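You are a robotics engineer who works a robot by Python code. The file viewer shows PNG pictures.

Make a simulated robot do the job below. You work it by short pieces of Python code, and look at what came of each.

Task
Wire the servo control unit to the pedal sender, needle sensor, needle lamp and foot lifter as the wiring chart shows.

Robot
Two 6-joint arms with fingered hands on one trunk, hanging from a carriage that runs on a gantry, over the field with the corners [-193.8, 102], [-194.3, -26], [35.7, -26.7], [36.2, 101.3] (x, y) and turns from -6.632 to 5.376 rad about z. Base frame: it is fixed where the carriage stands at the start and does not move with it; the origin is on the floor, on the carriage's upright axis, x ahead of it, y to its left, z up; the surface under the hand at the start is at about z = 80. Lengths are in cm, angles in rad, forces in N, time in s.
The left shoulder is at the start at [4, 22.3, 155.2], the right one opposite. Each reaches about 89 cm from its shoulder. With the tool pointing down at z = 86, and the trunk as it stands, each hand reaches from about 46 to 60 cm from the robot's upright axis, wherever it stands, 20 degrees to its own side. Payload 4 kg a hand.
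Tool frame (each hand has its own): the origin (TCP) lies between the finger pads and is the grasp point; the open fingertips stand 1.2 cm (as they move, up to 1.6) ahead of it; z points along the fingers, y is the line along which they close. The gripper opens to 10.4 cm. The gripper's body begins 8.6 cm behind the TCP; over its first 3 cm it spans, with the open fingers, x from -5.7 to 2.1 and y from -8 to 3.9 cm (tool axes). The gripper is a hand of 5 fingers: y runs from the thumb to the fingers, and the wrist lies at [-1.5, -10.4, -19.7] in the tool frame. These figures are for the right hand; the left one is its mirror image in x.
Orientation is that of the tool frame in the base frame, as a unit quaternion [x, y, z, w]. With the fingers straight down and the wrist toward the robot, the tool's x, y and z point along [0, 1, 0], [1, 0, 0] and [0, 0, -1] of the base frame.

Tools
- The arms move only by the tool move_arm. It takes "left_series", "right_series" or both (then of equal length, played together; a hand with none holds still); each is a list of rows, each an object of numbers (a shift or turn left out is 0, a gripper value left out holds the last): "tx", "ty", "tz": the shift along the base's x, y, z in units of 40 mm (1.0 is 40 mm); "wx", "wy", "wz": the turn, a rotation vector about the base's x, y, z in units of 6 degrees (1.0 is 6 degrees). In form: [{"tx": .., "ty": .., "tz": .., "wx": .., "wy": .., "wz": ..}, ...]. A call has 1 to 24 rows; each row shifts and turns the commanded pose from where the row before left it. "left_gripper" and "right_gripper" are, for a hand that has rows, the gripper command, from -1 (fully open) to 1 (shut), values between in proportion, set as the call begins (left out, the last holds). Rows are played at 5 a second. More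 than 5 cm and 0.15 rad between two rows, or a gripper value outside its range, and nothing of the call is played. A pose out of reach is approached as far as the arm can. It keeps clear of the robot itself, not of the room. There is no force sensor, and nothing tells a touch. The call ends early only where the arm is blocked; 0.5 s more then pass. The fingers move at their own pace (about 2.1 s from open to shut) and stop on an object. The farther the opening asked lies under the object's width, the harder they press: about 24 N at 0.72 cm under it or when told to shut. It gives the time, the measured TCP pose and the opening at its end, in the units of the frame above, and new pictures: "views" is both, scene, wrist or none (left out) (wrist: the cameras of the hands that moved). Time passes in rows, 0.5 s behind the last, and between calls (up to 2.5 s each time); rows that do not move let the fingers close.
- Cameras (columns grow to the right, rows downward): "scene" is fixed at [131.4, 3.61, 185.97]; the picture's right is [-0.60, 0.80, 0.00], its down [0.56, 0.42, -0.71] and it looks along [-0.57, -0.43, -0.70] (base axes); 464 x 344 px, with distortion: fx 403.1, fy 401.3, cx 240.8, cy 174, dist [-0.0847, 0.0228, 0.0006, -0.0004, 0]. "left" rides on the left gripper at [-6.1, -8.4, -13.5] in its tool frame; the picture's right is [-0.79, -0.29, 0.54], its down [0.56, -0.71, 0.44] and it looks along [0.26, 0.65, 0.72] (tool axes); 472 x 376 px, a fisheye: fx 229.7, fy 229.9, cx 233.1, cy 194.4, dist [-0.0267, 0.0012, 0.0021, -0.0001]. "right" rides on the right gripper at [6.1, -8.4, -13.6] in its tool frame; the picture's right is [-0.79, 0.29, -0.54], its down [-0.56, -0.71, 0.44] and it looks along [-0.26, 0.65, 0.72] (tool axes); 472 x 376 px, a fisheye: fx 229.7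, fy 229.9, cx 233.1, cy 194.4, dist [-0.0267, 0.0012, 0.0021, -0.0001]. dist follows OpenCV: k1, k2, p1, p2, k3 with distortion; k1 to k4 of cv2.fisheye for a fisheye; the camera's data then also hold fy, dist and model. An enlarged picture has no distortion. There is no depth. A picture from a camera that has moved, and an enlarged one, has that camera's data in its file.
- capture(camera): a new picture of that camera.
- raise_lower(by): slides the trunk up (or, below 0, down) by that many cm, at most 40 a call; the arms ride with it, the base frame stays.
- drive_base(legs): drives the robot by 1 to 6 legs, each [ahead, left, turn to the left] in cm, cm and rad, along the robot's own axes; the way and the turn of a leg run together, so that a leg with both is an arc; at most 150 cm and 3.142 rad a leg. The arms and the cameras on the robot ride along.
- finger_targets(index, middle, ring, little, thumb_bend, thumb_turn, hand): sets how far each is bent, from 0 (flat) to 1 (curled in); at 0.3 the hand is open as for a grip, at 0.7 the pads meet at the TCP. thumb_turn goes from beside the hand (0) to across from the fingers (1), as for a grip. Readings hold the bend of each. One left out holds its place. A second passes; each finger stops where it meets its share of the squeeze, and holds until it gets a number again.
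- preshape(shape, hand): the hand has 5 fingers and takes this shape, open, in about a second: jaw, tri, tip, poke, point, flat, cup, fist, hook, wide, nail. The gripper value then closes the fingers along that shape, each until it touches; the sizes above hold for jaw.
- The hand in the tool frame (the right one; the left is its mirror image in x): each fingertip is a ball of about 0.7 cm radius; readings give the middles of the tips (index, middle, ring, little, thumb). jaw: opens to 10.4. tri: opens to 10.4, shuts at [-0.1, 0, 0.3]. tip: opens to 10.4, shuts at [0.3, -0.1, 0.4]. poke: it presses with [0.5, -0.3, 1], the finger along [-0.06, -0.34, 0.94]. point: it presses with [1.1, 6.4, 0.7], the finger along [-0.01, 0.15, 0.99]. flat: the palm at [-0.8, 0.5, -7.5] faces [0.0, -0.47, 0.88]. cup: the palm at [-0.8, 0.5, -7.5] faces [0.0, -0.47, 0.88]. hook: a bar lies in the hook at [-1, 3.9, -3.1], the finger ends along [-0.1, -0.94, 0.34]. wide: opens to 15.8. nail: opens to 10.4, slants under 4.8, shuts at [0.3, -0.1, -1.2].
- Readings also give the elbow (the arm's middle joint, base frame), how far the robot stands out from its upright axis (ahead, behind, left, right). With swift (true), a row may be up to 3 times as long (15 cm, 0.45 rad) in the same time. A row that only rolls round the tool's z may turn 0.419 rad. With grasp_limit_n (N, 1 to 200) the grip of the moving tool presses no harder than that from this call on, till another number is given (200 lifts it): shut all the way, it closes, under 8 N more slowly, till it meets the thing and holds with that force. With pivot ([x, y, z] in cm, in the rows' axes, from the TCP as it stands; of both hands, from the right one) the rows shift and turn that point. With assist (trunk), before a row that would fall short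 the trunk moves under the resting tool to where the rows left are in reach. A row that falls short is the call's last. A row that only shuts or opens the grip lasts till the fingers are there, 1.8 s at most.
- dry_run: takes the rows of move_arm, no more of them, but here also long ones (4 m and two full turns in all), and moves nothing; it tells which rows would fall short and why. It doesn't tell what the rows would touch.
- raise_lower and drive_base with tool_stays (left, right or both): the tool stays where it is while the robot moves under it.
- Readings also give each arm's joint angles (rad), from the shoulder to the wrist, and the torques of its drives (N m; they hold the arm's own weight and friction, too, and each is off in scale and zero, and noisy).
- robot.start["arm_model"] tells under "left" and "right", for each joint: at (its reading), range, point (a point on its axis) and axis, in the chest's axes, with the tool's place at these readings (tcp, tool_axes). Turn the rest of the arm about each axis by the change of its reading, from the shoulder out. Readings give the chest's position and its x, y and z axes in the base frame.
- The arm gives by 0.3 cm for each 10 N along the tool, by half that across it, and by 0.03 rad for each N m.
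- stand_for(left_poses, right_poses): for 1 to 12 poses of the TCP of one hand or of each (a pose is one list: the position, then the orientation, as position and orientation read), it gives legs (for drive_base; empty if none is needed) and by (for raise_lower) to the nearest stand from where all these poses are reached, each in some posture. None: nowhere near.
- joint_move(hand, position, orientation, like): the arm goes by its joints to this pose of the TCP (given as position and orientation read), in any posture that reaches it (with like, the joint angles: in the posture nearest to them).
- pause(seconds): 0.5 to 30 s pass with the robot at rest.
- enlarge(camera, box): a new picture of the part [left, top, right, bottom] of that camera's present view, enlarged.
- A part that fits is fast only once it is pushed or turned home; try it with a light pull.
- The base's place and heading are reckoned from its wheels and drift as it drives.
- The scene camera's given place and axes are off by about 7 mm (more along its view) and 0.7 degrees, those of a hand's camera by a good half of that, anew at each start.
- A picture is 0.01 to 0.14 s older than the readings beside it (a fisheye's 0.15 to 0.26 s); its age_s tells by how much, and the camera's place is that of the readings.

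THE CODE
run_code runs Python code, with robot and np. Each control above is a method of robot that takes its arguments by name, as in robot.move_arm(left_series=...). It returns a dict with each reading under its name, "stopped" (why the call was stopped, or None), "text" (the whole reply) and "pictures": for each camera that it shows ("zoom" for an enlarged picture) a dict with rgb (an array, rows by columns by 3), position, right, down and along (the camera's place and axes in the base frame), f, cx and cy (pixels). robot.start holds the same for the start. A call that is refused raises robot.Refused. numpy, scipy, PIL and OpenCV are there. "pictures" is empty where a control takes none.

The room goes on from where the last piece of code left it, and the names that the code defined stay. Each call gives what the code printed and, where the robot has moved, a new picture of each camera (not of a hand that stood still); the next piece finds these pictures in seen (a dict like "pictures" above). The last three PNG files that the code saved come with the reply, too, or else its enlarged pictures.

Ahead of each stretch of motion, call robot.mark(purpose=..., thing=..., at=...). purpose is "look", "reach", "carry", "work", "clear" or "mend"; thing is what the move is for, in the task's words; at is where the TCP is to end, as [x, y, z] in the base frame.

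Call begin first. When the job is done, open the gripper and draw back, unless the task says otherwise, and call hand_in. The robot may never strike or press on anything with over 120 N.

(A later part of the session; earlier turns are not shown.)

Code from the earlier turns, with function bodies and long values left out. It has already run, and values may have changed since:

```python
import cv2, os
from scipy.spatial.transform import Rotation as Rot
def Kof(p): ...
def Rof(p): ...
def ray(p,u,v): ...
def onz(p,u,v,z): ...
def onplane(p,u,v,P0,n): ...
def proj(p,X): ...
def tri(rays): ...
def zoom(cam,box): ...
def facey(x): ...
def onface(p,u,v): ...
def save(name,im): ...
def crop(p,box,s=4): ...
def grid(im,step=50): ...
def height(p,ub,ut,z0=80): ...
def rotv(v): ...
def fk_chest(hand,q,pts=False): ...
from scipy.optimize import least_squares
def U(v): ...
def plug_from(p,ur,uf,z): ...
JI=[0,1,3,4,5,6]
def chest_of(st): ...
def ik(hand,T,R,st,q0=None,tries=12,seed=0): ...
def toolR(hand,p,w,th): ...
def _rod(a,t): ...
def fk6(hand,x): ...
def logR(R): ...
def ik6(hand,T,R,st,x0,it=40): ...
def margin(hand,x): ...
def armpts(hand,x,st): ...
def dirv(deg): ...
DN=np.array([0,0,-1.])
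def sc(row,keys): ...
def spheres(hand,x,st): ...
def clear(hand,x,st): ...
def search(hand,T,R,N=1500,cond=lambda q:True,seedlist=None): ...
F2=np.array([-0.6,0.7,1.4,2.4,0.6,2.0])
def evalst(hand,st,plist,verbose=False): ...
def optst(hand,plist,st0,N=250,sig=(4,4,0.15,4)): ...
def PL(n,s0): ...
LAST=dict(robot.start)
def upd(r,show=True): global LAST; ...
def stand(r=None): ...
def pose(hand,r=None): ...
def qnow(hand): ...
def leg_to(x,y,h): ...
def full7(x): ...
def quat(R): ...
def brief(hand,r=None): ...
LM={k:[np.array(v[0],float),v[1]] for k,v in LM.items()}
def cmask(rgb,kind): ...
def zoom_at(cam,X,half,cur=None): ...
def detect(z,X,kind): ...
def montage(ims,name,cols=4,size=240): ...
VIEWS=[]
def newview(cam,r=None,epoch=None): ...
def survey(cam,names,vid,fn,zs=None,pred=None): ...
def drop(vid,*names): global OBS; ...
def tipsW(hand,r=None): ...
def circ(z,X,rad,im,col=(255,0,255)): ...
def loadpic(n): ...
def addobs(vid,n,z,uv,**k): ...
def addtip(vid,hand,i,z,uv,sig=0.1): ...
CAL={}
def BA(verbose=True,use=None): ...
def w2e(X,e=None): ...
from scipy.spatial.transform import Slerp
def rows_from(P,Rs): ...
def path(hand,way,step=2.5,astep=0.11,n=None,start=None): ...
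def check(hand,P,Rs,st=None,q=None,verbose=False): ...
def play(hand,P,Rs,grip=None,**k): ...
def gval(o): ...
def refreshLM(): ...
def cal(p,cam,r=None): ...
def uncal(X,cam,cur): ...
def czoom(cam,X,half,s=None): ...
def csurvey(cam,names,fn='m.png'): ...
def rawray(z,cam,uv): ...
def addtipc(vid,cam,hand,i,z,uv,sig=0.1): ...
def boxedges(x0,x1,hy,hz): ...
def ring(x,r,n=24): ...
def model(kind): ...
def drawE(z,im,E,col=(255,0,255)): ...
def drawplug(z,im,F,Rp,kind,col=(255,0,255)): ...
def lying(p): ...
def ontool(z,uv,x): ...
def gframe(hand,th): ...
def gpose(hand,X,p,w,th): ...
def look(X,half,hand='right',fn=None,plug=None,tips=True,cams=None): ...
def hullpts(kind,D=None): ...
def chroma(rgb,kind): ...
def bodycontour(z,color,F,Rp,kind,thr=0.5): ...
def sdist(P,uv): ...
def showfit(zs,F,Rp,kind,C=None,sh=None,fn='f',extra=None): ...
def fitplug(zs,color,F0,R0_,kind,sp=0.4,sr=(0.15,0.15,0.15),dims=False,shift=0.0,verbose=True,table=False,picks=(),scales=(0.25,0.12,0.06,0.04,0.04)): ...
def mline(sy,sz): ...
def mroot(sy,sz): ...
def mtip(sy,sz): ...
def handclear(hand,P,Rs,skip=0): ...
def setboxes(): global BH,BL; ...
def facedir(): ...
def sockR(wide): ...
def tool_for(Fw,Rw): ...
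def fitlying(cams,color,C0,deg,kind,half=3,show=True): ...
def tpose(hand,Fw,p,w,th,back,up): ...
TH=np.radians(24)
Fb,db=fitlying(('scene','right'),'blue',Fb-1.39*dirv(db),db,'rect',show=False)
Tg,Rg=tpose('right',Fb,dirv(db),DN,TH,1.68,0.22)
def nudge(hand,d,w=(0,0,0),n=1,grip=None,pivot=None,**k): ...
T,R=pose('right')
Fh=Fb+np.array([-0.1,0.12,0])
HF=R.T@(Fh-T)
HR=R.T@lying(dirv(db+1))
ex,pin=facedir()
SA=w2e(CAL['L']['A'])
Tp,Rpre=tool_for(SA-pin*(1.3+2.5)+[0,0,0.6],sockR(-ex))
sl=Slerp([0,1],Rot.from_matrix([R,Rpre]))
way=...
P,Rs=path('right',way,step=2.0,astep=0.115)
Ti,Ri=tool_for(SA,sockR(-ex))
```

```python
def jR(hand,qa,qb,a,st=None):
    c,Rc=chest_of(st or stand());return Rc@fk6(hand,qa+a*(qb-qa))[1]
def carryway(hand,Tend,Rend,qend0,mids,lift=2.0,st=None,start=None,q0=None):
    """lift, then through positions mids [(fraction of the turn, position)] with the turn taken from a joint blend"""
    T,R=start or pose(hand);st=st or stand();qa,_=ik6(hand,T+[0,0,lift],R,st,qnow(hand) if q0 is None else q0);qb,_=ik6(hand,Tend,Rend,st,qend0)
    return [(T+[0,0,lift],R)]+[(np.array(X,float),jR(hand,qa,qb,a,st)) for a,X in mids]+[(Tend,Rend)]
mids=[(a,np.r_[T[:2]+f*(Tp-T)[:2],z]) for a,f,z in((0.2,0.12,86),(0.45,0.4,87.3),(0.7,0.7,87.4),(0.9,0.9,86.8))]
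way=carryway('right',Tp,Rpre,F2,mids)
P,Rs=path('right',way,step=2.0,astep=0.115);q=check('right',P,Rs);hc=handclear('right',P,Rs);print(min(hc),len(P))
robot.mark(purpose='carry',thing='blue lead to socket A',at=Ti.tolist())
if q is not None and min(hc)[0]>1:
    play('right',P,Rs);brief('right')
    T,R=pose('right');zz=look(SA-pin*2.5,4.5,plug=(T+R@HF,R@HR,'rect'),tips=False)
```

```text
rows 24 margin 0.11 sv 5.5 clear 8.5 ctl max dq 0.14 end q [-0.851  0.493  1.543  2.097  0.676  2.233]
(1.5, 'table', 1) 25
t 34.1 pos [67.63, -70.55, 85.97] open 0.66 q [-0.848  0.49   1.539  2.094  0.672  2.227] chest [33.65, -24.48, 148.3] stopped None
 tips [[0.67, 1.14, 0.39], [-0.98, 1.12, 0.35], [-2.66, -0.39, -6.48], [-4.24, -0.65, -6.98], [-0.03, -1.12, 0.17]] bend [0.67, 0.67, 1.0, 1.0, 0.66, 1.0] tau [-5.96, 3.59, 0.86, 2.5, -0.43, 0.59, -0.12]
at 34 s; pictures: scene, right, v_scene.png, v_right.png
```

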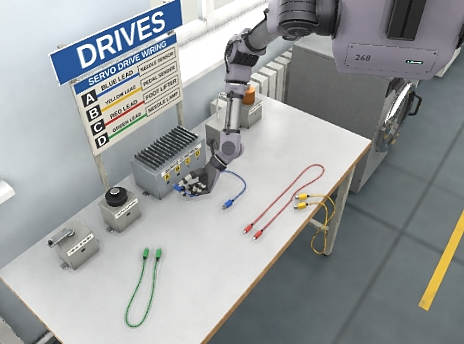

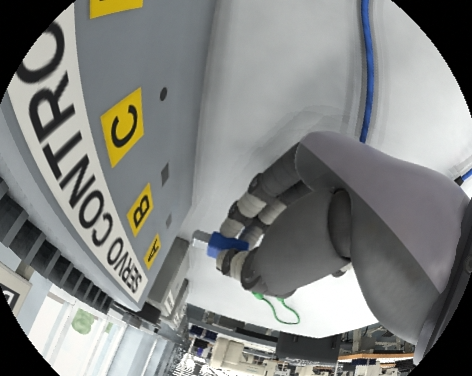

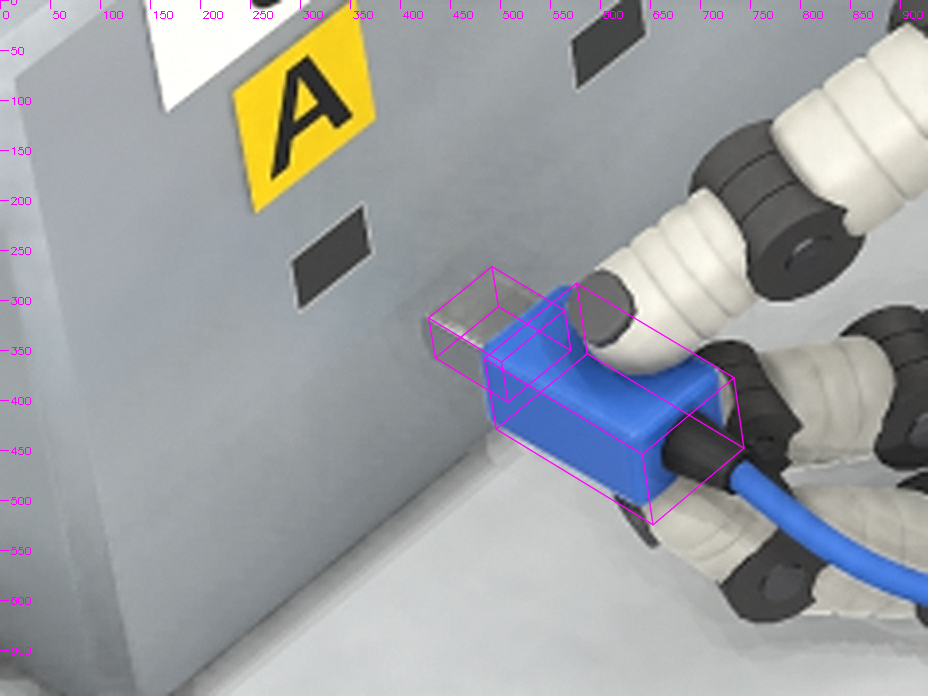

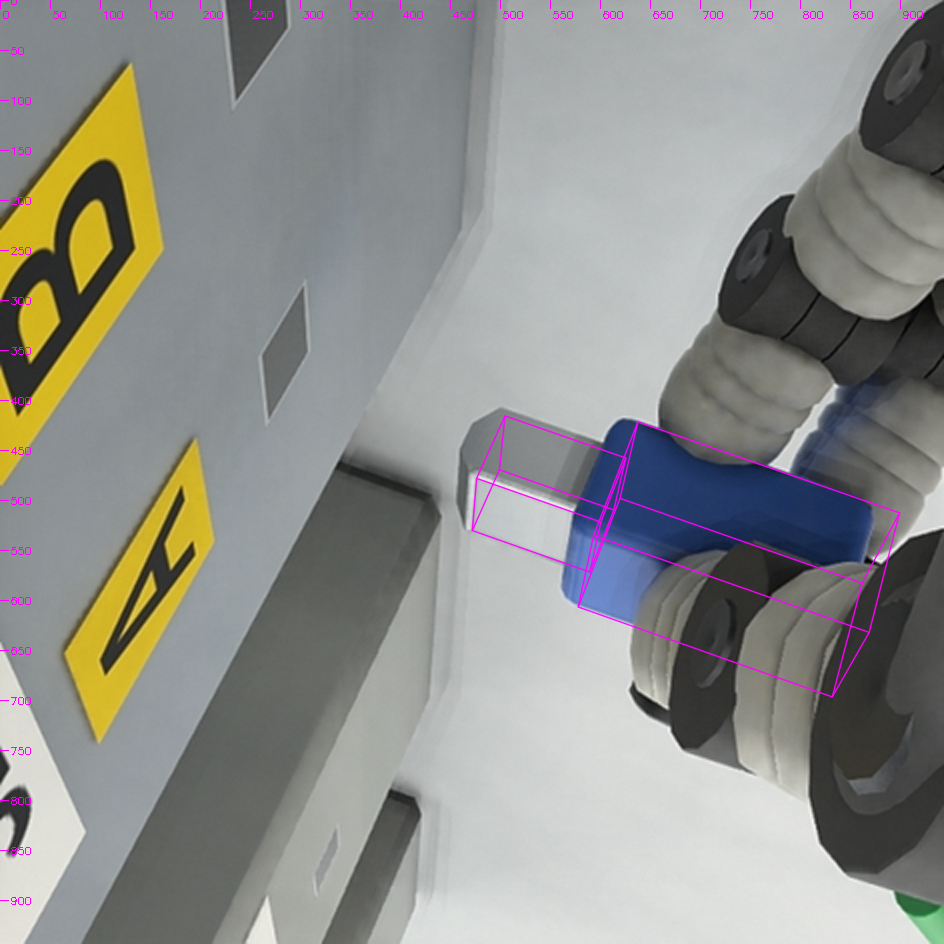

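```python
refreshLM();v5=csurvey('right',['A','B','C','lA','lB','lC']);BA(1);print(CAL['V'][v5])
def vcorr(z,vid):
    v=VIEWS[vid];d=CAL['V'][vid];Rm=rotv(d[3:]);q=dict(z);q['position']=v['T']+Rm@(z['position']-v['T'])+d[:3]
    for k in('right','down','along'):q[k]=Rm@z[k]
    return q
def sockE(S,kind):
    if kind=='rect':
        c=[S+a*0.66*ex+b*0.45*np.array([0,0,1.]) for a,b in((-1,-1),(1,-1),(1,1),(-1,1))];return np.array([[c[i],c[(i+1)%4]] for i in range(4)])
    return np.array(ring(0,0.33))@sockR([0,0,1.]).T+S
ex,pin=facedir();SA=w2e(CAL['L']['A']);T,R=pose('right');F0=T+R@HF;R0_=R@HR
zs=[czoom('scene',F0+0.6*pin,3.2,2),vcorr(czoom('right',F0+0.6*pin,3.4,2),v5)]
for j,z in enumerate(zs):
    im=z['rgb'].copy();drawE(z,im,sockE(SA,'rect'),(0,255,0));save('f%d.png'%j,grid(im))
```

```text
cost 31.8 worst [(3, 'tip4', 0.222), (1, 'tip4', 0.176), (0, 'tip0', 0.166), (0, 'g1', 0.109), (0, 'g2', 0.103), (0, 'tip0', 0.058), (4, 'g1', 0.056), (0, 'tip4', 0.055)]
scene [ 0.037 -0.073 -0.298] [-0.095  0.561  0.258] sd [0.38  0.437 0.367] [0.131 0.105 0.208]
right [-0.07   0.811  0.658] [ 0.424  0.108 -0.196] sd [0.062 0.074 0.079] [0.113 0.086 0.185]
left [0. 0. 0.] [ 0. -0. -0.] sd [0.35 0.35 0.35] [0.344 0.344 0.344]
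drift [ 0.075 -0.043 -0.   ] sd [0.2   0.188 0.003]
table 80.16 +- 0.07 socket z 85.45
[ 0.058 -0.028 -0.04  -0.001  0.001  0.   ]
at 34 s; pictures: m.png, f0.png, f1.png
```

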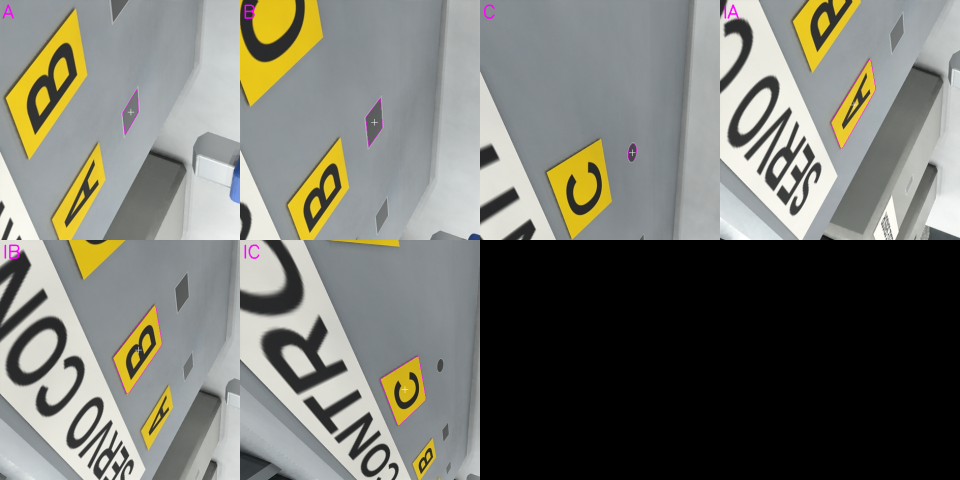

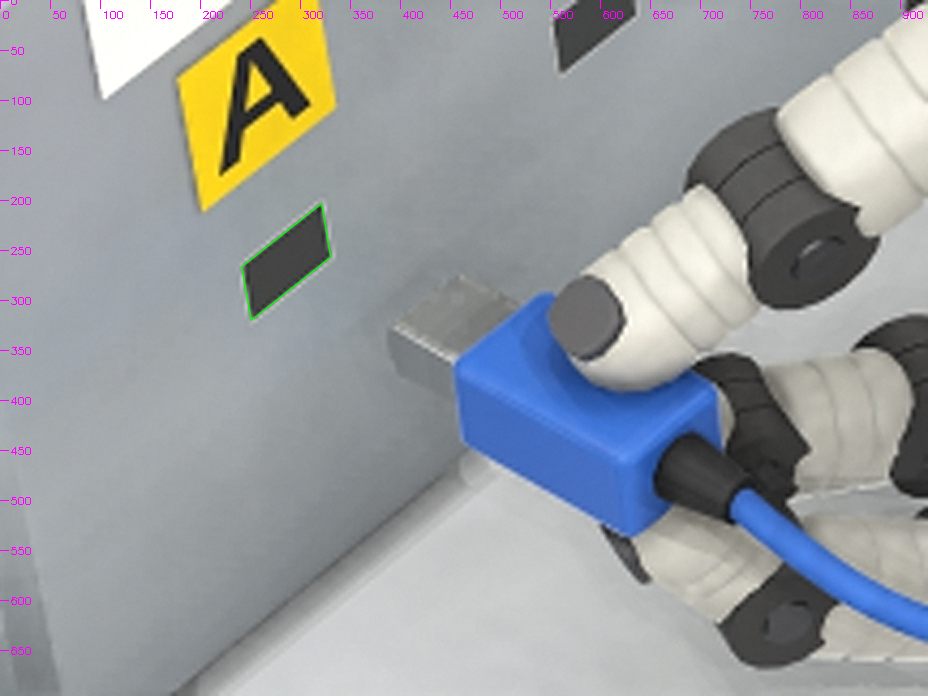

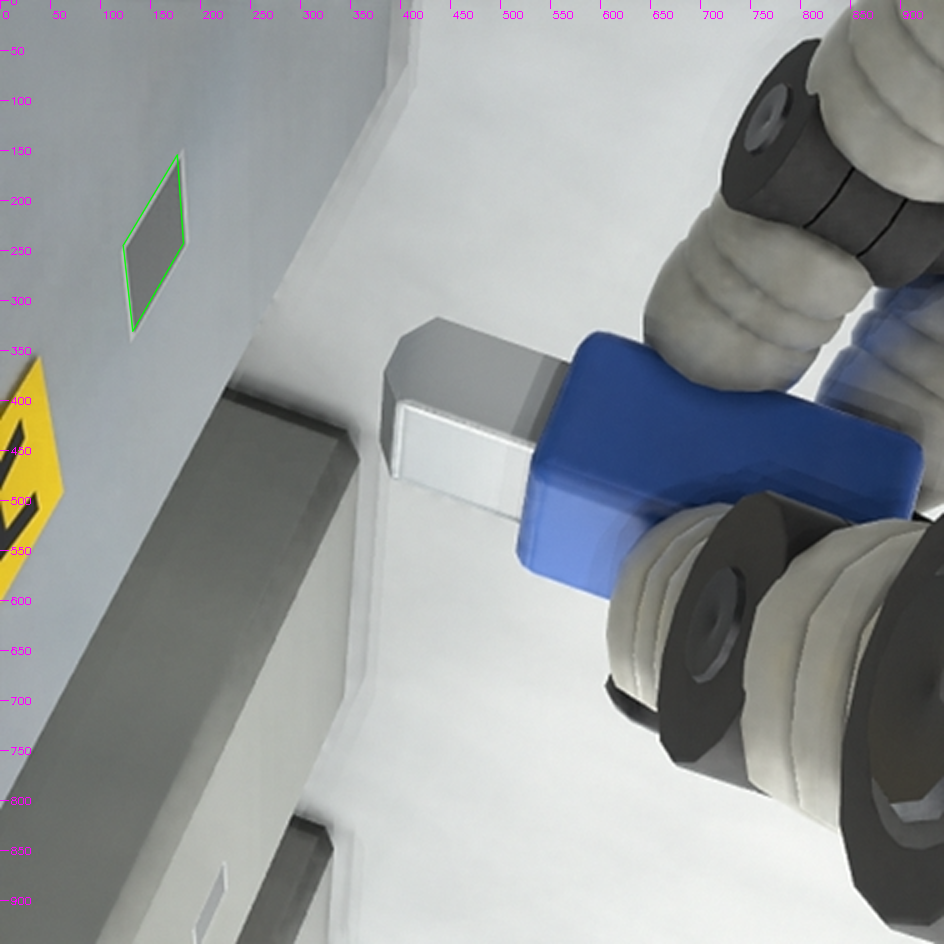

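```python
picks=[(1,(445,320),*mline(-1,1)),(1,(565,361),*mline(-1,1)),(1,(405,401),*mline(1,1)),(1,(530,443),*mline(1,1)),(1,(400,480),*mline(1,-1)),(1,(518,520),*mline(1,-1)),
 (0,(400,330),*mline(1,-1)),(0,(452,361),*mline(1,-1)),(0,(468,277),*mline(1,1)),(0,(518,304),*mline(1,1)),(0,(408,377),*mline(-1,-1)),(0,(455,403),*mline(-1,-1))]
def report(F,Rp,S,Rw,ml):
    tip=F+Rp[:,0]*ml;B=np.c_[ex,pin,[0,0,1.]]
    print('tip-socket (ex,in,up)',((tip-S)@B).round(2),'front',((F-S)@B).round(2),'turn needed deg (ex,in,up)',(np.degrees(logR(Rw@Rp.T))@B).round(1))
for pk in((),picks):
    F,Rp,C,sh,D=fitplug(zs,'blue',F0+0.15*pin,R0_,'rect',shift=0.01,picks=pk,sr=(0.07,0.07,0.07),scales=(0.15,0.1,0.06,0.04,0.04))
    report(F,Rp,SA,sockR(-ex),1.3)
showfit(zs,F,Rp,'rect',C,sh,extra=sockE(SA,'rect'))
```

```text
fit F [ 68.309 -72.303  85.977] axis [ 0.05  -0.998  0.049] wide [-0.996 -0.053 -0.067] drot [4.1 2.9 2.6] sd [0.02 0.01 0.02] [1.9 0.7 1. ] shift [ 0.  0. -0.  0.] inl [0.39, 0.28] 
tip-socket (ex,in,up) [ 0.01 -2.24  0.59] front [-0.05 -3.53  0.53] turn needed deg (ex,in,up) [ 2.7 -3.9 -3.1]
fit F [ 68.318 -72.289  85.952] axis [ 0.042 -0.999  0.009] wide [-0.998 -0.042 -0.056] drot [3.4 2.4 0.3] sd [0.01 0.01 0.01] [0.6 0.3 0.4] shift [ 0.  0. -0.  0.] inl [0.4, 0.3] 
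tip-socket (ex,in,up) [ 0.01 -2.25  0.51] front [-0.04 -3.55  0.5 ] turn needed deg (ex,in,up) [ 0.4 -3.2 -2.5]
at 34 s; pictures: f0.png, f1.png
```

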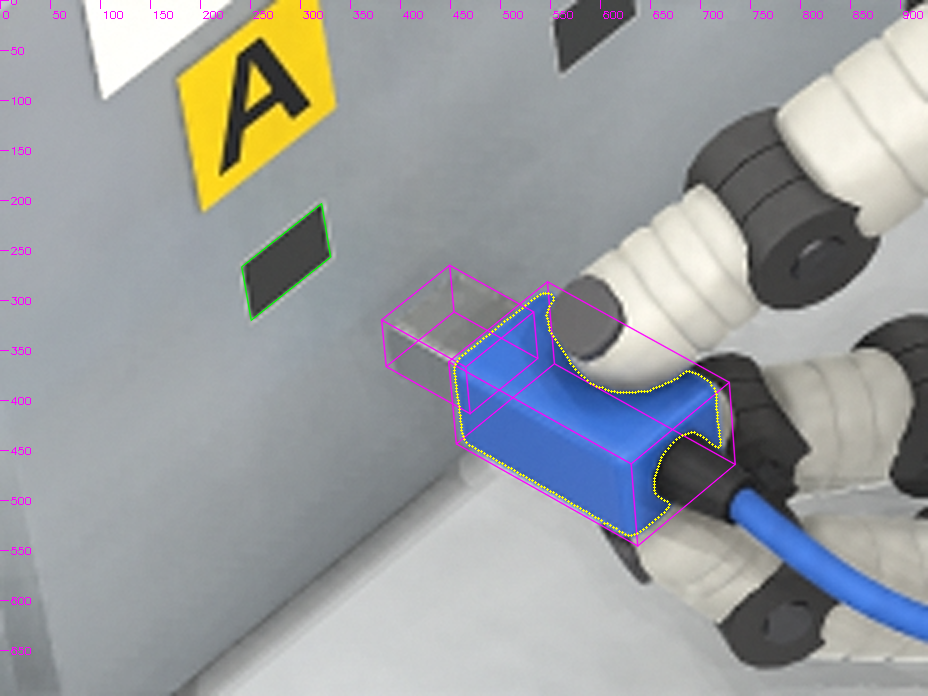

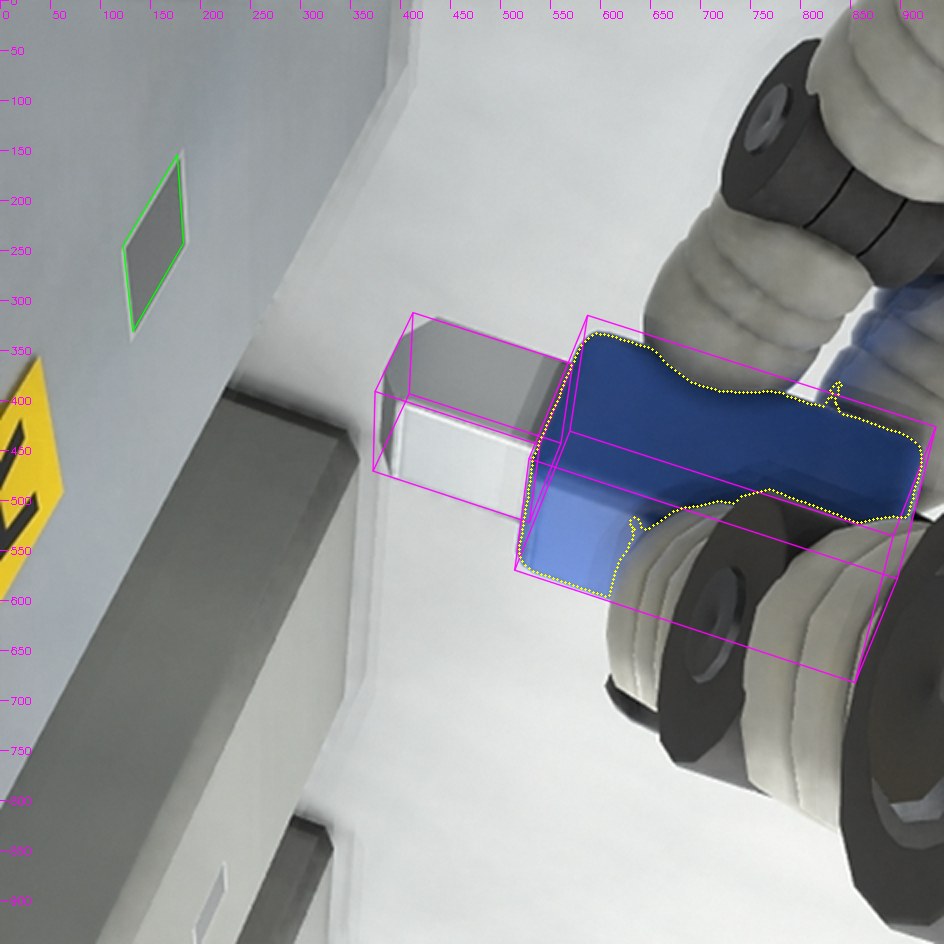

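```python
def lineup(hand,F,Rp,S,Rw,ml,gap,n=4,rot=True):
    global HF,HR
    T,R=pose(hand);HF=R.T@(F-T);HR=R.T@Rp
    tip=F+Rp[:,0]*ml;w=logR(Rw@Rp.T) if rot else np.zeros(3);d=S-pin*gap-tip
    nudge(hand,d,w,n=n,pivot=tip-T)
    Rn=rotv(w)@Rp;return S-pin*gap-Rn[:,0]*ml,Rn
F,Rp=lineup('right',F,Rp,SA,sockR(-ex),1.3,0.35,n=5);brief('right')
def anchor(z,n,ok=0.35):
    """shift a corrected zoom picture so that landmark n lies where it is seen"""
    X=w2e(CAL['L'][n]);b=detect(z,X,LM[n][1])
    if b is None or b[0]>ok:print('no anchor',n,None if b is None else b[0]);return z,None
    d=b[1]-proj(z,X)[0];q=dict(z);q['cx']=z['cx']+d[0];q['cy']=z['cy']+d[1];return q,d/(z['f']/((X-z['position'])@z['along']))
c2=czoom('scene',[53.5,-75,92.5],7,2);save('c2.png',grid(c2['rgb']))
```

```text
t 35.6 pos [67.62, -72.26, 85.51] open 0.65 q [-0.85   0.548  1.524  2.244  0.663  2.178] chest [33.65, -24.47, 148.3] stopped None
 tips [[0.67, 1.14, 0.39], [-0.98, 1.12, 0.35], [-2.66, -0.39, -6.48], [-4.24, -0.65, -6.98], [-0.02, -1.25, 0.33]] bend [0.67, 0.67, 1.0, 1.0, 0.66, 1.0] tau [-6.27, 4.0, 0.8, 2.23, -0.4, 0.52, -0.05]
at 36 s; pictures: scene, right, c2.png
```

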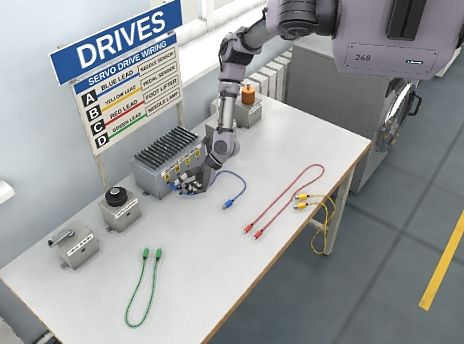

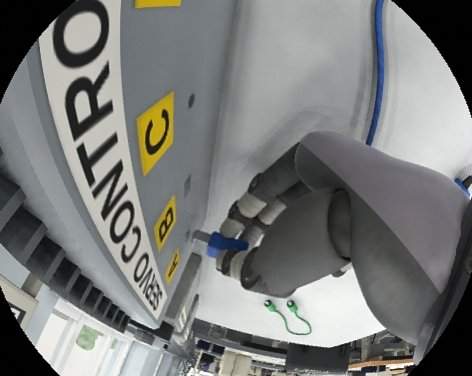

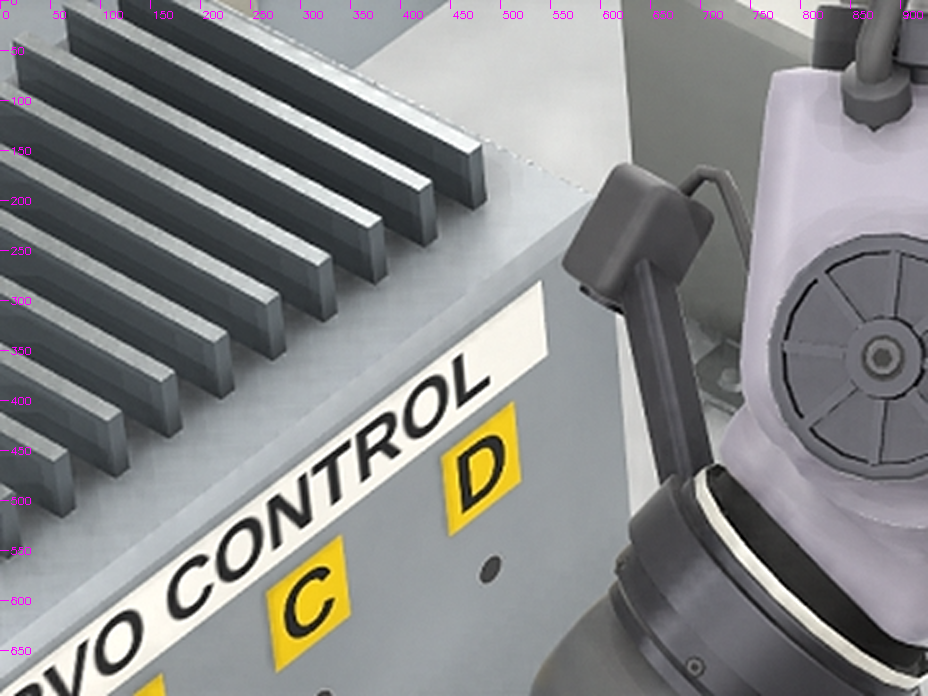

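```python
def localize(hand,names,prior=0.15):
    """pose correction of the hand camera's present view from fixed landmarks"""
    cur=robot.capture(camera=hand)['pictures'][hand];cc=cal(cur,hand);obs=[];ims=[]
    for n in names:
        X=w2e(CAL['L'][n]);z=czoom(hand,X,3.0)
        if z is None:continue
        b=detect(z,X,LM[n][1]);im=z['rgb'].copy()
        if b is not None and b[0]<0.8:
            obs.append((n,X,*ray(z,*b[1])));cv2.polylines(im,[b[2]],True,(255,0,255),1)
        cv2.putText(im,n,(5,35),0,1.2,(255,0,255),2);ims.append(im)
    T=pose(hand)[0]
    def res(x):
        Rm=rotv(x[3:]);o=[]
        for n,X,oo,dd in obs:
            oo=T+Rm@(oo-T)+x[:3];dd=Rm@dd;o.append(((X-oo)-dd*((X-oo)@dd))/0.025)
        return np.concatenate(o+[x[:3]/prior,x[3:]/0.003])
    r=least_squares(res,np.zeros(6),loss='soft_l1',f_scale=2,x_scale=[.1,.1,.1,.003,.003,.003]);x=r.x
    print('localize',x[:3].round(2),np.degrees(x[3:]).round(2),{o[0]:round(float(np.linalg.norm(r.fun[3*i:3*i+3]))*0.025,2) for i,o in enumerate(obs)})
    if ims:montage(ims,'m.png')
    def corr(z):
        Rm=rotv(x[3:]);q=dict(z);q['position']=T+Rm@(z['position']-T)+x[:3]
        for k in('right','down','along'):q[k]=Rm@z[k]
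        return q
    return corr,x
corr,x_=localize('right',['A','B','C','lA','lB','lC'])
zs=[czoom('scene',F+0.3*pin,2.6,2),corr(czoom('right',F+0.0*pin,3.0,2))]
showfit(zs,F,Rp,'rect',extra=sockE(SA,'rect'),fn='g')
F2_,Rp2,C,sh,D=fitplug(zs,'blue',F,Rp,'rect',shift=0.01,sr=(0.015,0.015,0.015),sp=0.2,scales=(0.1,0.06,0.04,0.04));report(F2_,Rp2,SA,sockR(-ex),1.3)
```

```text
localize [0.01 0.02 0.  ] [-0.15 -0.08 -0.15] {'A': 0.59, 'B': 0.01, 'C': 0.04, 'lA': 0.04, 'lB': 0.02, 'lC': 0.03}
fit F [ 68.36  -74.115  85.527] axis [-0.009 -1.    -0.011] wide [-1.     0.009  0.003] drot [-0.2 -0.4 -0.6] sd [0.02 0.01 0.02] [0.8 0.5 0.5] shift [ 0.  0. -0.  0.] inl [0.4, 0.41] 
tip-socket (ex,in,up) [-0.01 -0.42  0.06] front [ 0.   -1.72  0.08] turn needed deg (ex,in,up) [-0.6  0.2  0.4]
at 36 s; pictures: m.png, g0.png, g1.png
```

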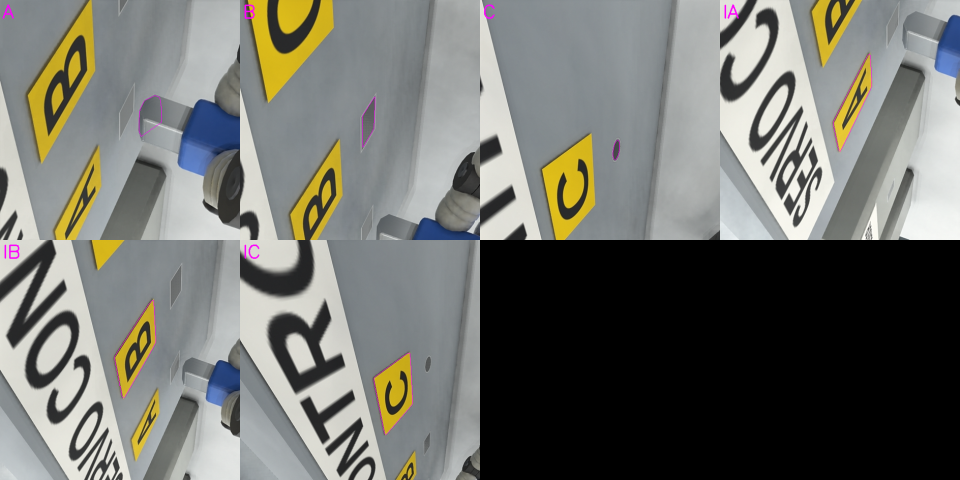

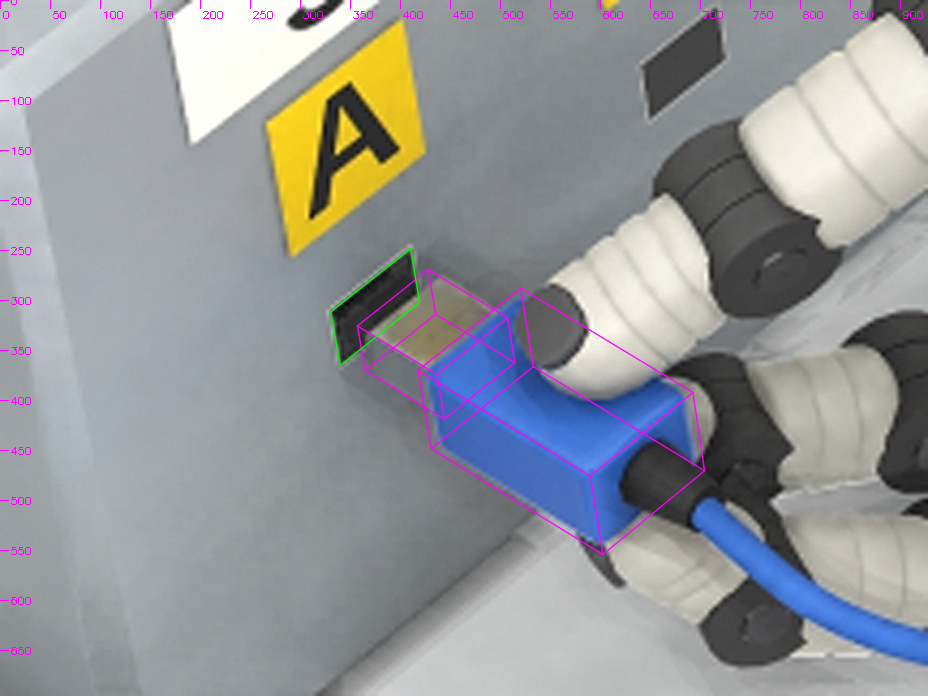

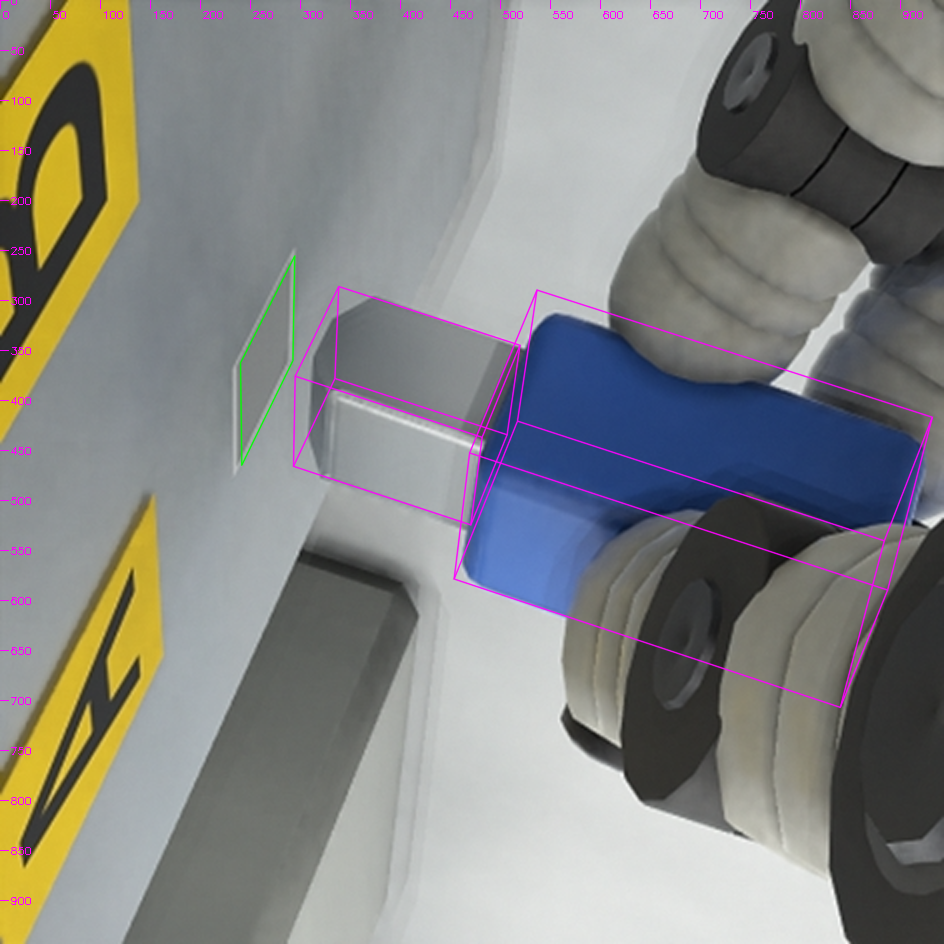

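```python
def tau(hand,r=None): return np.array((r or LAST)[hand+'_joint torques'])[JI]
def force(hand,t0):
    c,Rc=chest_of(stand());t,r_,P,A=fk6(hand,qnow(hand));J=np.cross(A,t-P)/100
    w=np.array([1,1,1.5,4,4,4]);f=np.linalg.lstsq(J*w[:,None],(tau(hand)-t0)*w,rcond=None)[0];f=Rc@f
    print('force by the hand (ex,in,up) N',(f@np.c_[ex,pin,[0,0,1.]]).round(1))
F,Rp=F2_,Rp2;tau0=tau('right')
robot.mark(purpose='work',thing='blue plug into socket A',at=(pose('right')[0]+1.75*pin).tolist())
nudge('right',pin*1.1+np.array([0,0,-0.04]),n=4);brief('right');force('right',tau0)
def inspect(hand,color,F,Rp,S,Rw,kind,names,ml,cams=None,fit=True,sr=0.015):
    corr,x_=localize(hand,names)
    zs=[czoom('scene',F-0.3*pin,2.6,2),corr(czoom(hand,F-0.4*pin,3.0,2))]
    F2,Rp2,C,sh,D=fitplug(zs,color,F,Rp,kind,shift=0.01,sr=(sr,)*3,sp=0.4,scales=(0.4,0.2,0.1,0.06,0.04));report(F2,Rp2,S,Rw,ml)
    showfit(zs,F2,Rp2,kind,extra=sockE(S,kind),fn='g');return F2,Rp2,zs
F,Rp,zs=inspect('right','blue',F+1.1*pin,Rp,SA,sockR(-ex),'rect',['B','C','lA','lB','lC'],1.3)
```

```text
t 36.8 pos [67.62, -73.29, 85.6] open 0.65 q [-0.855  0.56   1.504  2.229  0.649  2.211] chest [33.65, -24.45, 148.3] stopped None
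 tips [[0.67, 1.14, 0.39], [-0.98, 1.12, 0.35], [-2.66, -0.39, -6.48], [-4.24, -0.65, -6.98], [-0.02, -1.25, 0.33]] bend [0.67, 0.68, 1.0, 1.0, 0.66, 1.0] tau [-6.68, 4.48, 0.95, 1.23, -0.39, 1.46, -0.01]
force by the hand (ex,in,up) N [-0.7  2.8  2.3]
localize [-0.01  0.11  0.01] [-0.02 -0.03 -0.03] {'B': 0.3, 'C': 0.06, 'lA': 0.02, 'lB': 0.02, 'lC': 0.01}
fit F [ 68.367 -75.047  85.539] axis [-0.003 -1.    -0.011] wide [-1.     0.003  0.003] drot [ 0.   0.4 -0. ] sd [0.02 0.02 0.02] [0.8 0.5 0.6] shift [-0.01 -0.    0.01 -0.  ] inl [0.4, 0.27] 
tip-socket (ex,in,up) [0.01 0.51 0.07] front [ 0.01 -0.79  0.09] turn needed deg (ex,in,up) [-0.6  0.2  0. ]
at 37 s; pictures: scene, right, m.png, g0.png, g1.png
```

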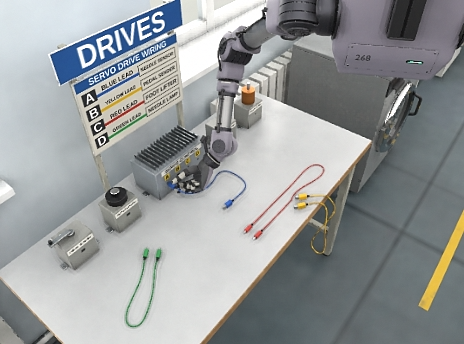

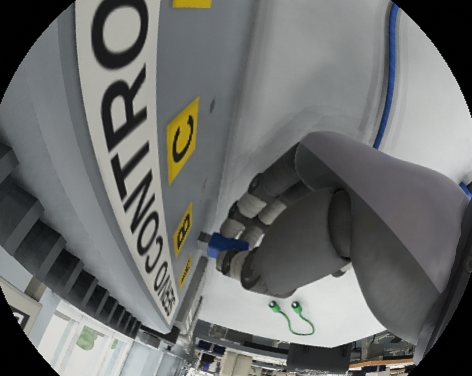

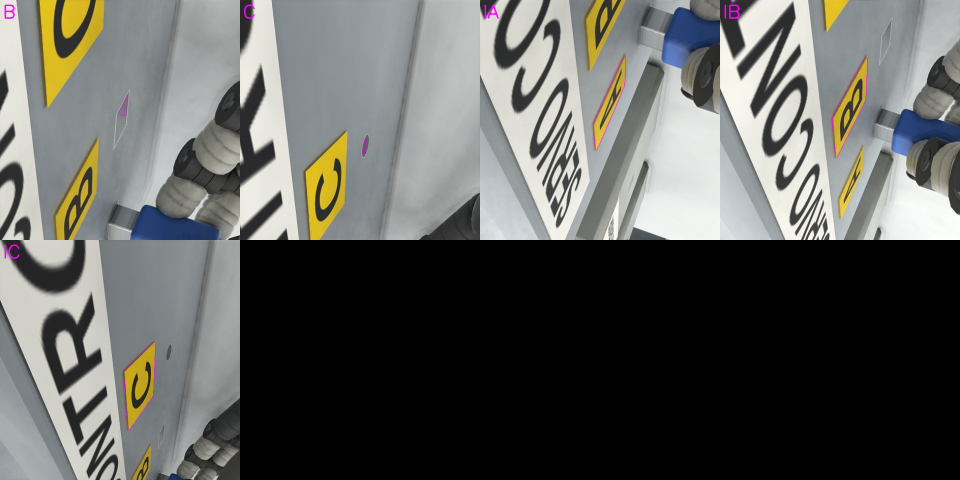

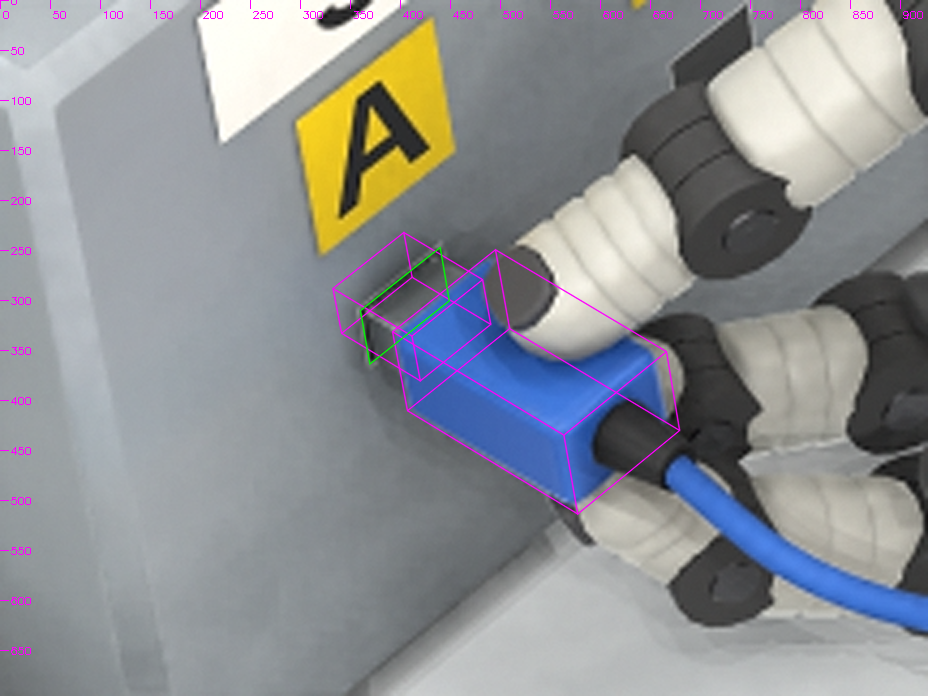

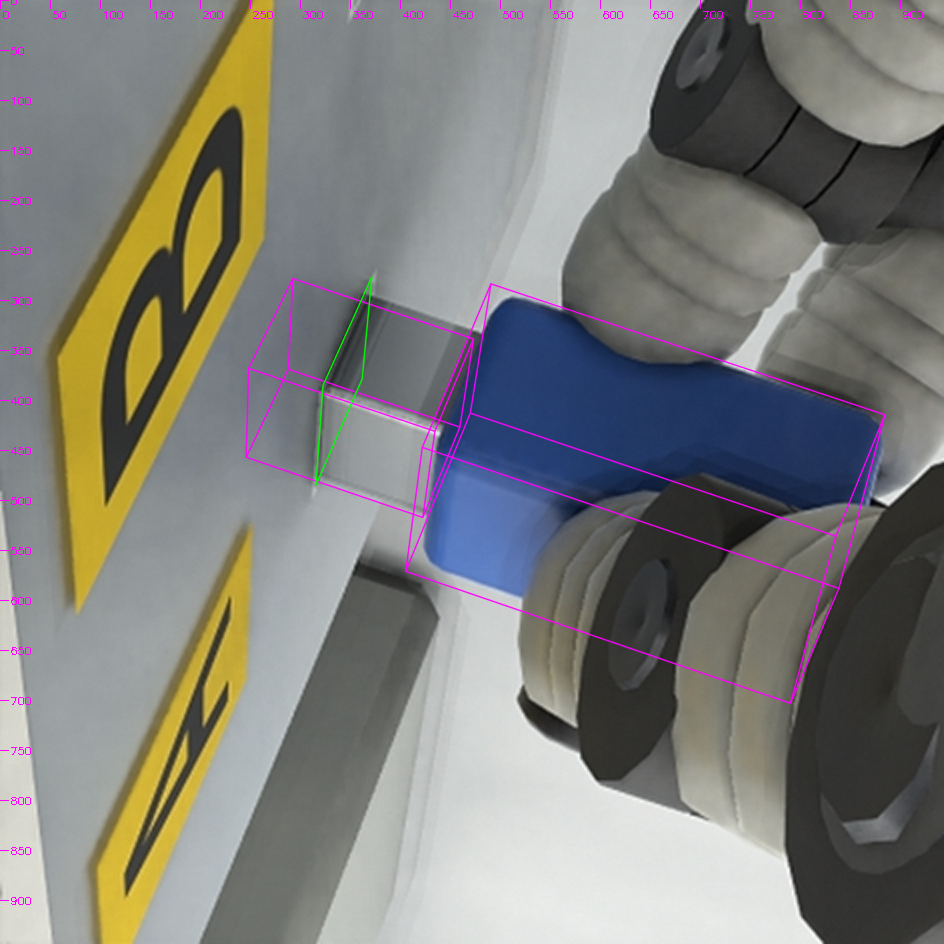

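```python
nudge('right',pin*1.05+np.array([0,0,-0.05]),n=4);brief('right');force('right',tau0)
F,Rp,zs=inspect('right','blue',F+0.7*pin,Rp,SA,sockR(-ex),'rect',['lA','lB','lC'],1.3)
```

```text
t 38.0 pos [67.59, -73.78, 85.35] open 0.68 q [-0.857  0.569  1.492  2.222  0.639  2.238] chest [33.49, -24.36, 148.32] stopped None
 tips [[0.6, 1.01, 0.38], [-0.98, 1.12, 0.35], [-2.66, -0.39, -6.48], [-4.24, -0.65, -6.98], [-0.11, -1.19, 0.25]] bend [0.68, 0.67, 1.0, 1.0, 0.66, 1.0] tau [-9.28, 5.75, 0.94, -1.64, -0.55, 3.77, 0.25]
force by the hand (ex,in,up) N [-3.3  9.7  9.2]
localize [0.05 0.05 0.03] [-0.    0.01 -0.01] {'lB': 0.0, 'lC': 0.0}
fit F [ 68.349 -75.408  85.444] axis [-0.007 -1.    -0.008] wide [-1.     0.007  0.009] drot [-0.3 -0.3  0.2] sd [0.02 0.01 0.02] [0.7 0.5 0.5] shift [-0. -0.  0. -0.] inl [0.44, 0.41] 
tip-socket (ex,in,up) [-0.01  0.87 -0.02] front [-0.01 -0.43 -0.01] turn needed deg (ex,in,up) [-0.5  0.5  0.3]
at 38 s; pictures: scene, right, m.png, g0.png, g1.png
```

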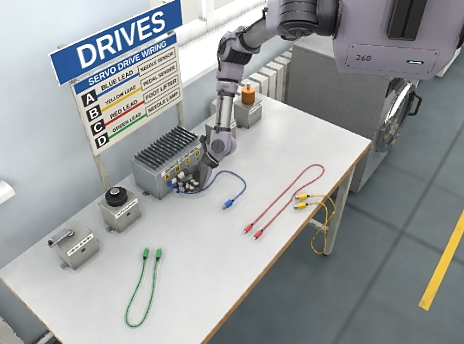

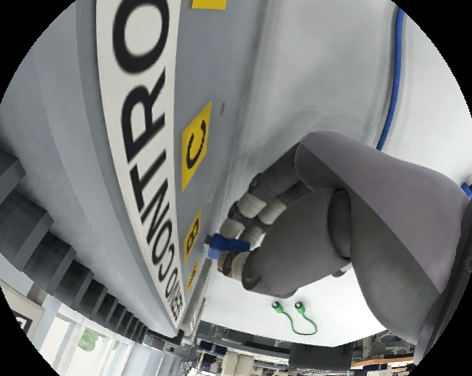

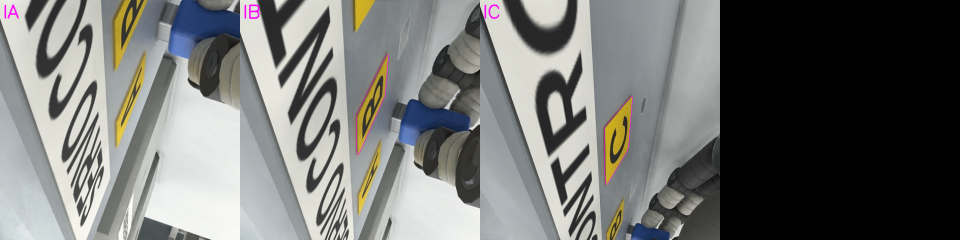

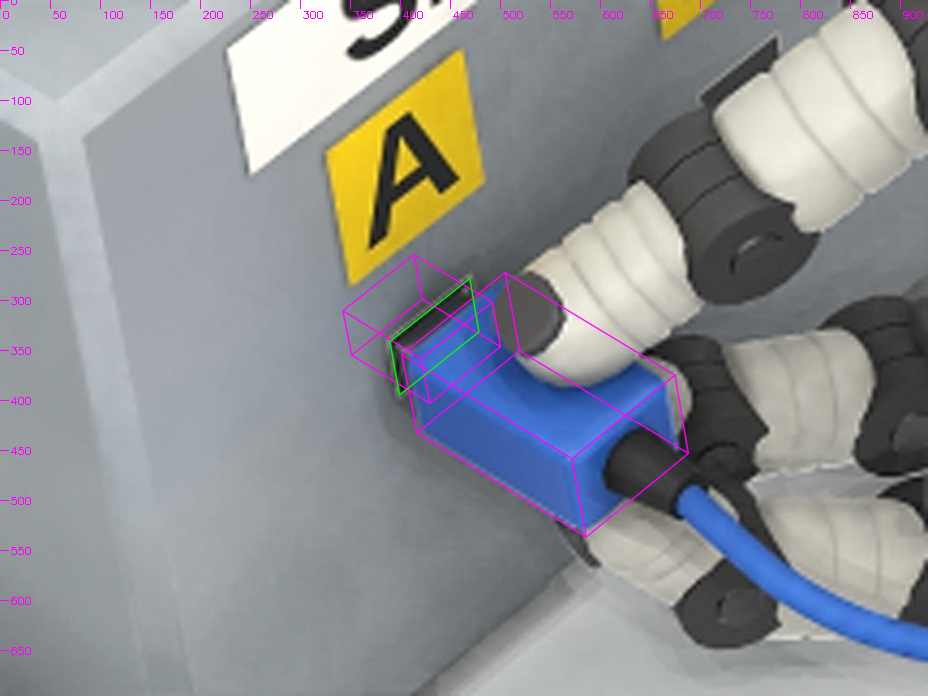

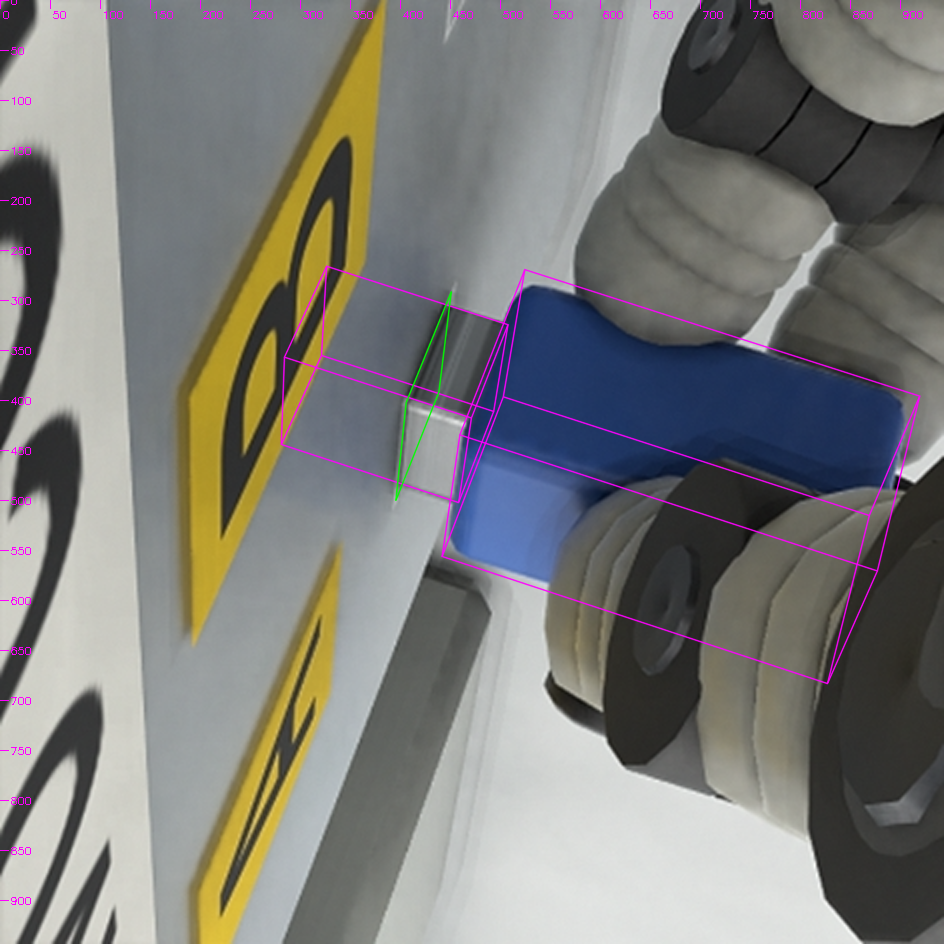

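```python
c,Rc=chest_of(stand());t,r_,P_,A_=fk6('right',qnow('right'));B=np.c_[ex,pin,[0,0,1.]]
J=(np.cross(A_,t-P_)/100)@Rc.T@B;Jw=A_@Rc.T@B
print(J);print(Jw);d=tau('right')-tau0;print(d)
print(np.linalg.solve(np.c_[J,Jw],d))
f=np.linalg.lstsq(J,d,rcond=None)[0];print(f,d-J@f)
print(Rc@t+c,LAST['right_position'])
```

```text
[[ 0.544 -0.313  0.011]
 [ 0.447  0.208  0.246]
 [ 0.24  -0.419  0.1  ]
 [-0.134  0.011 -0.095]
 [-0.021  0.184  0.124]
 [-0.024  0.027 -0.012]]
[[ 0.498  0.867  0.   ]
 [-0.568  0.326  0.756]
 [ 0.773  0.528  0.353]
 [ 0.544 -0.263 -0.797]
 [-0.729  0.322 -0.604]
 [ 0.684  0.331 -0.65 ]]
[-3.01  1.75 -3.87 -0.15  3.25  0.3 ]
[-1.814  7.514  2.71  -1.026  0.933 -0.735]
[-1.383  9.017  4.051] [ 0.519 -0.503 -0.168 -0.05   1.059  0.069]
[ 67.615 -73.782  85.531] [67.59, -73.78, 85.35]
at 38 s; pictures: none, as the robot has not moved
```

```python
def force(hand,t0):
    c,Rc=chest_of(stand());t,r_,P_,A_=fk6(hand,qnow(hand));J=(np.cross(A_,t-P_)/100)@Rc.T@np.c_[ex,pin,[0,0,1.]]
    f=np.linalg.lstsq(J,tau(hand)-t0,rcond=None)[0];print('force by the hand (ex,in,up) N',f.round(1));return f
nudge('right',pin*0.7+np.array([0,0,-0.1]),n=3);brief('right');force('right',tau0)
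F,Rp,zs=inspect('right','blue',F+0.3*pin,Rp,SA,sockR(-ex),'rect',['lA','lB','lC'],1.3)
c2=czoom('scene',[53.5,-75,92.5],5,2);save('c2.png',grid(c2['rgb']))
```

```text
t 39.0 pos [67.62, -74.1, 85.37] open 0.69 q [-0.857  0.574  1.477  2.206  0.628  2.26 ] chest [33.47, -24.31, 148.33] stopped None
 tips [[0.57, 0.93, 0.41], [-1.01, 1.04, 0.32], [-2.66, -0.39, -6.48], [-4.24, -0.65, -6.98], [-0.15, -1.29, 0.32]] bend [0.69, 0.68, 1.0, 1.0, 0.65, 1.0] tau [-10.11, 6.91, 0.9, -3.09, -0.04, 4.32, 0.4]
force by the hand (ex,in,up) N [-0.5 13.   3.2]
localize [-0.01  0.06 -0.02] [-0.   -0.01 -0.01] {'lC': 0.0}
fit F [ 68.345 -75.884  85.441] axis [-0.002 -1.    -0.006] wide [-1.     0.002  0.015] drot [-0.4  0.3  0.1] sd [0.02 0.01 0.02] [0.7 0.5 0.5] shift [ 0.01  0.   -0.01  0.  ] inl [0.37, 0.37] 
tip-socket (ex,in,up) [-0.01  1.35 -0.02] front [-0.01  0.05 -0.01] turn needed deg (ex,in,up) [-0.4  0.9 -0. ]
at 39 s; pictures: scene, right, g0.png, g1.png, c2.png
```

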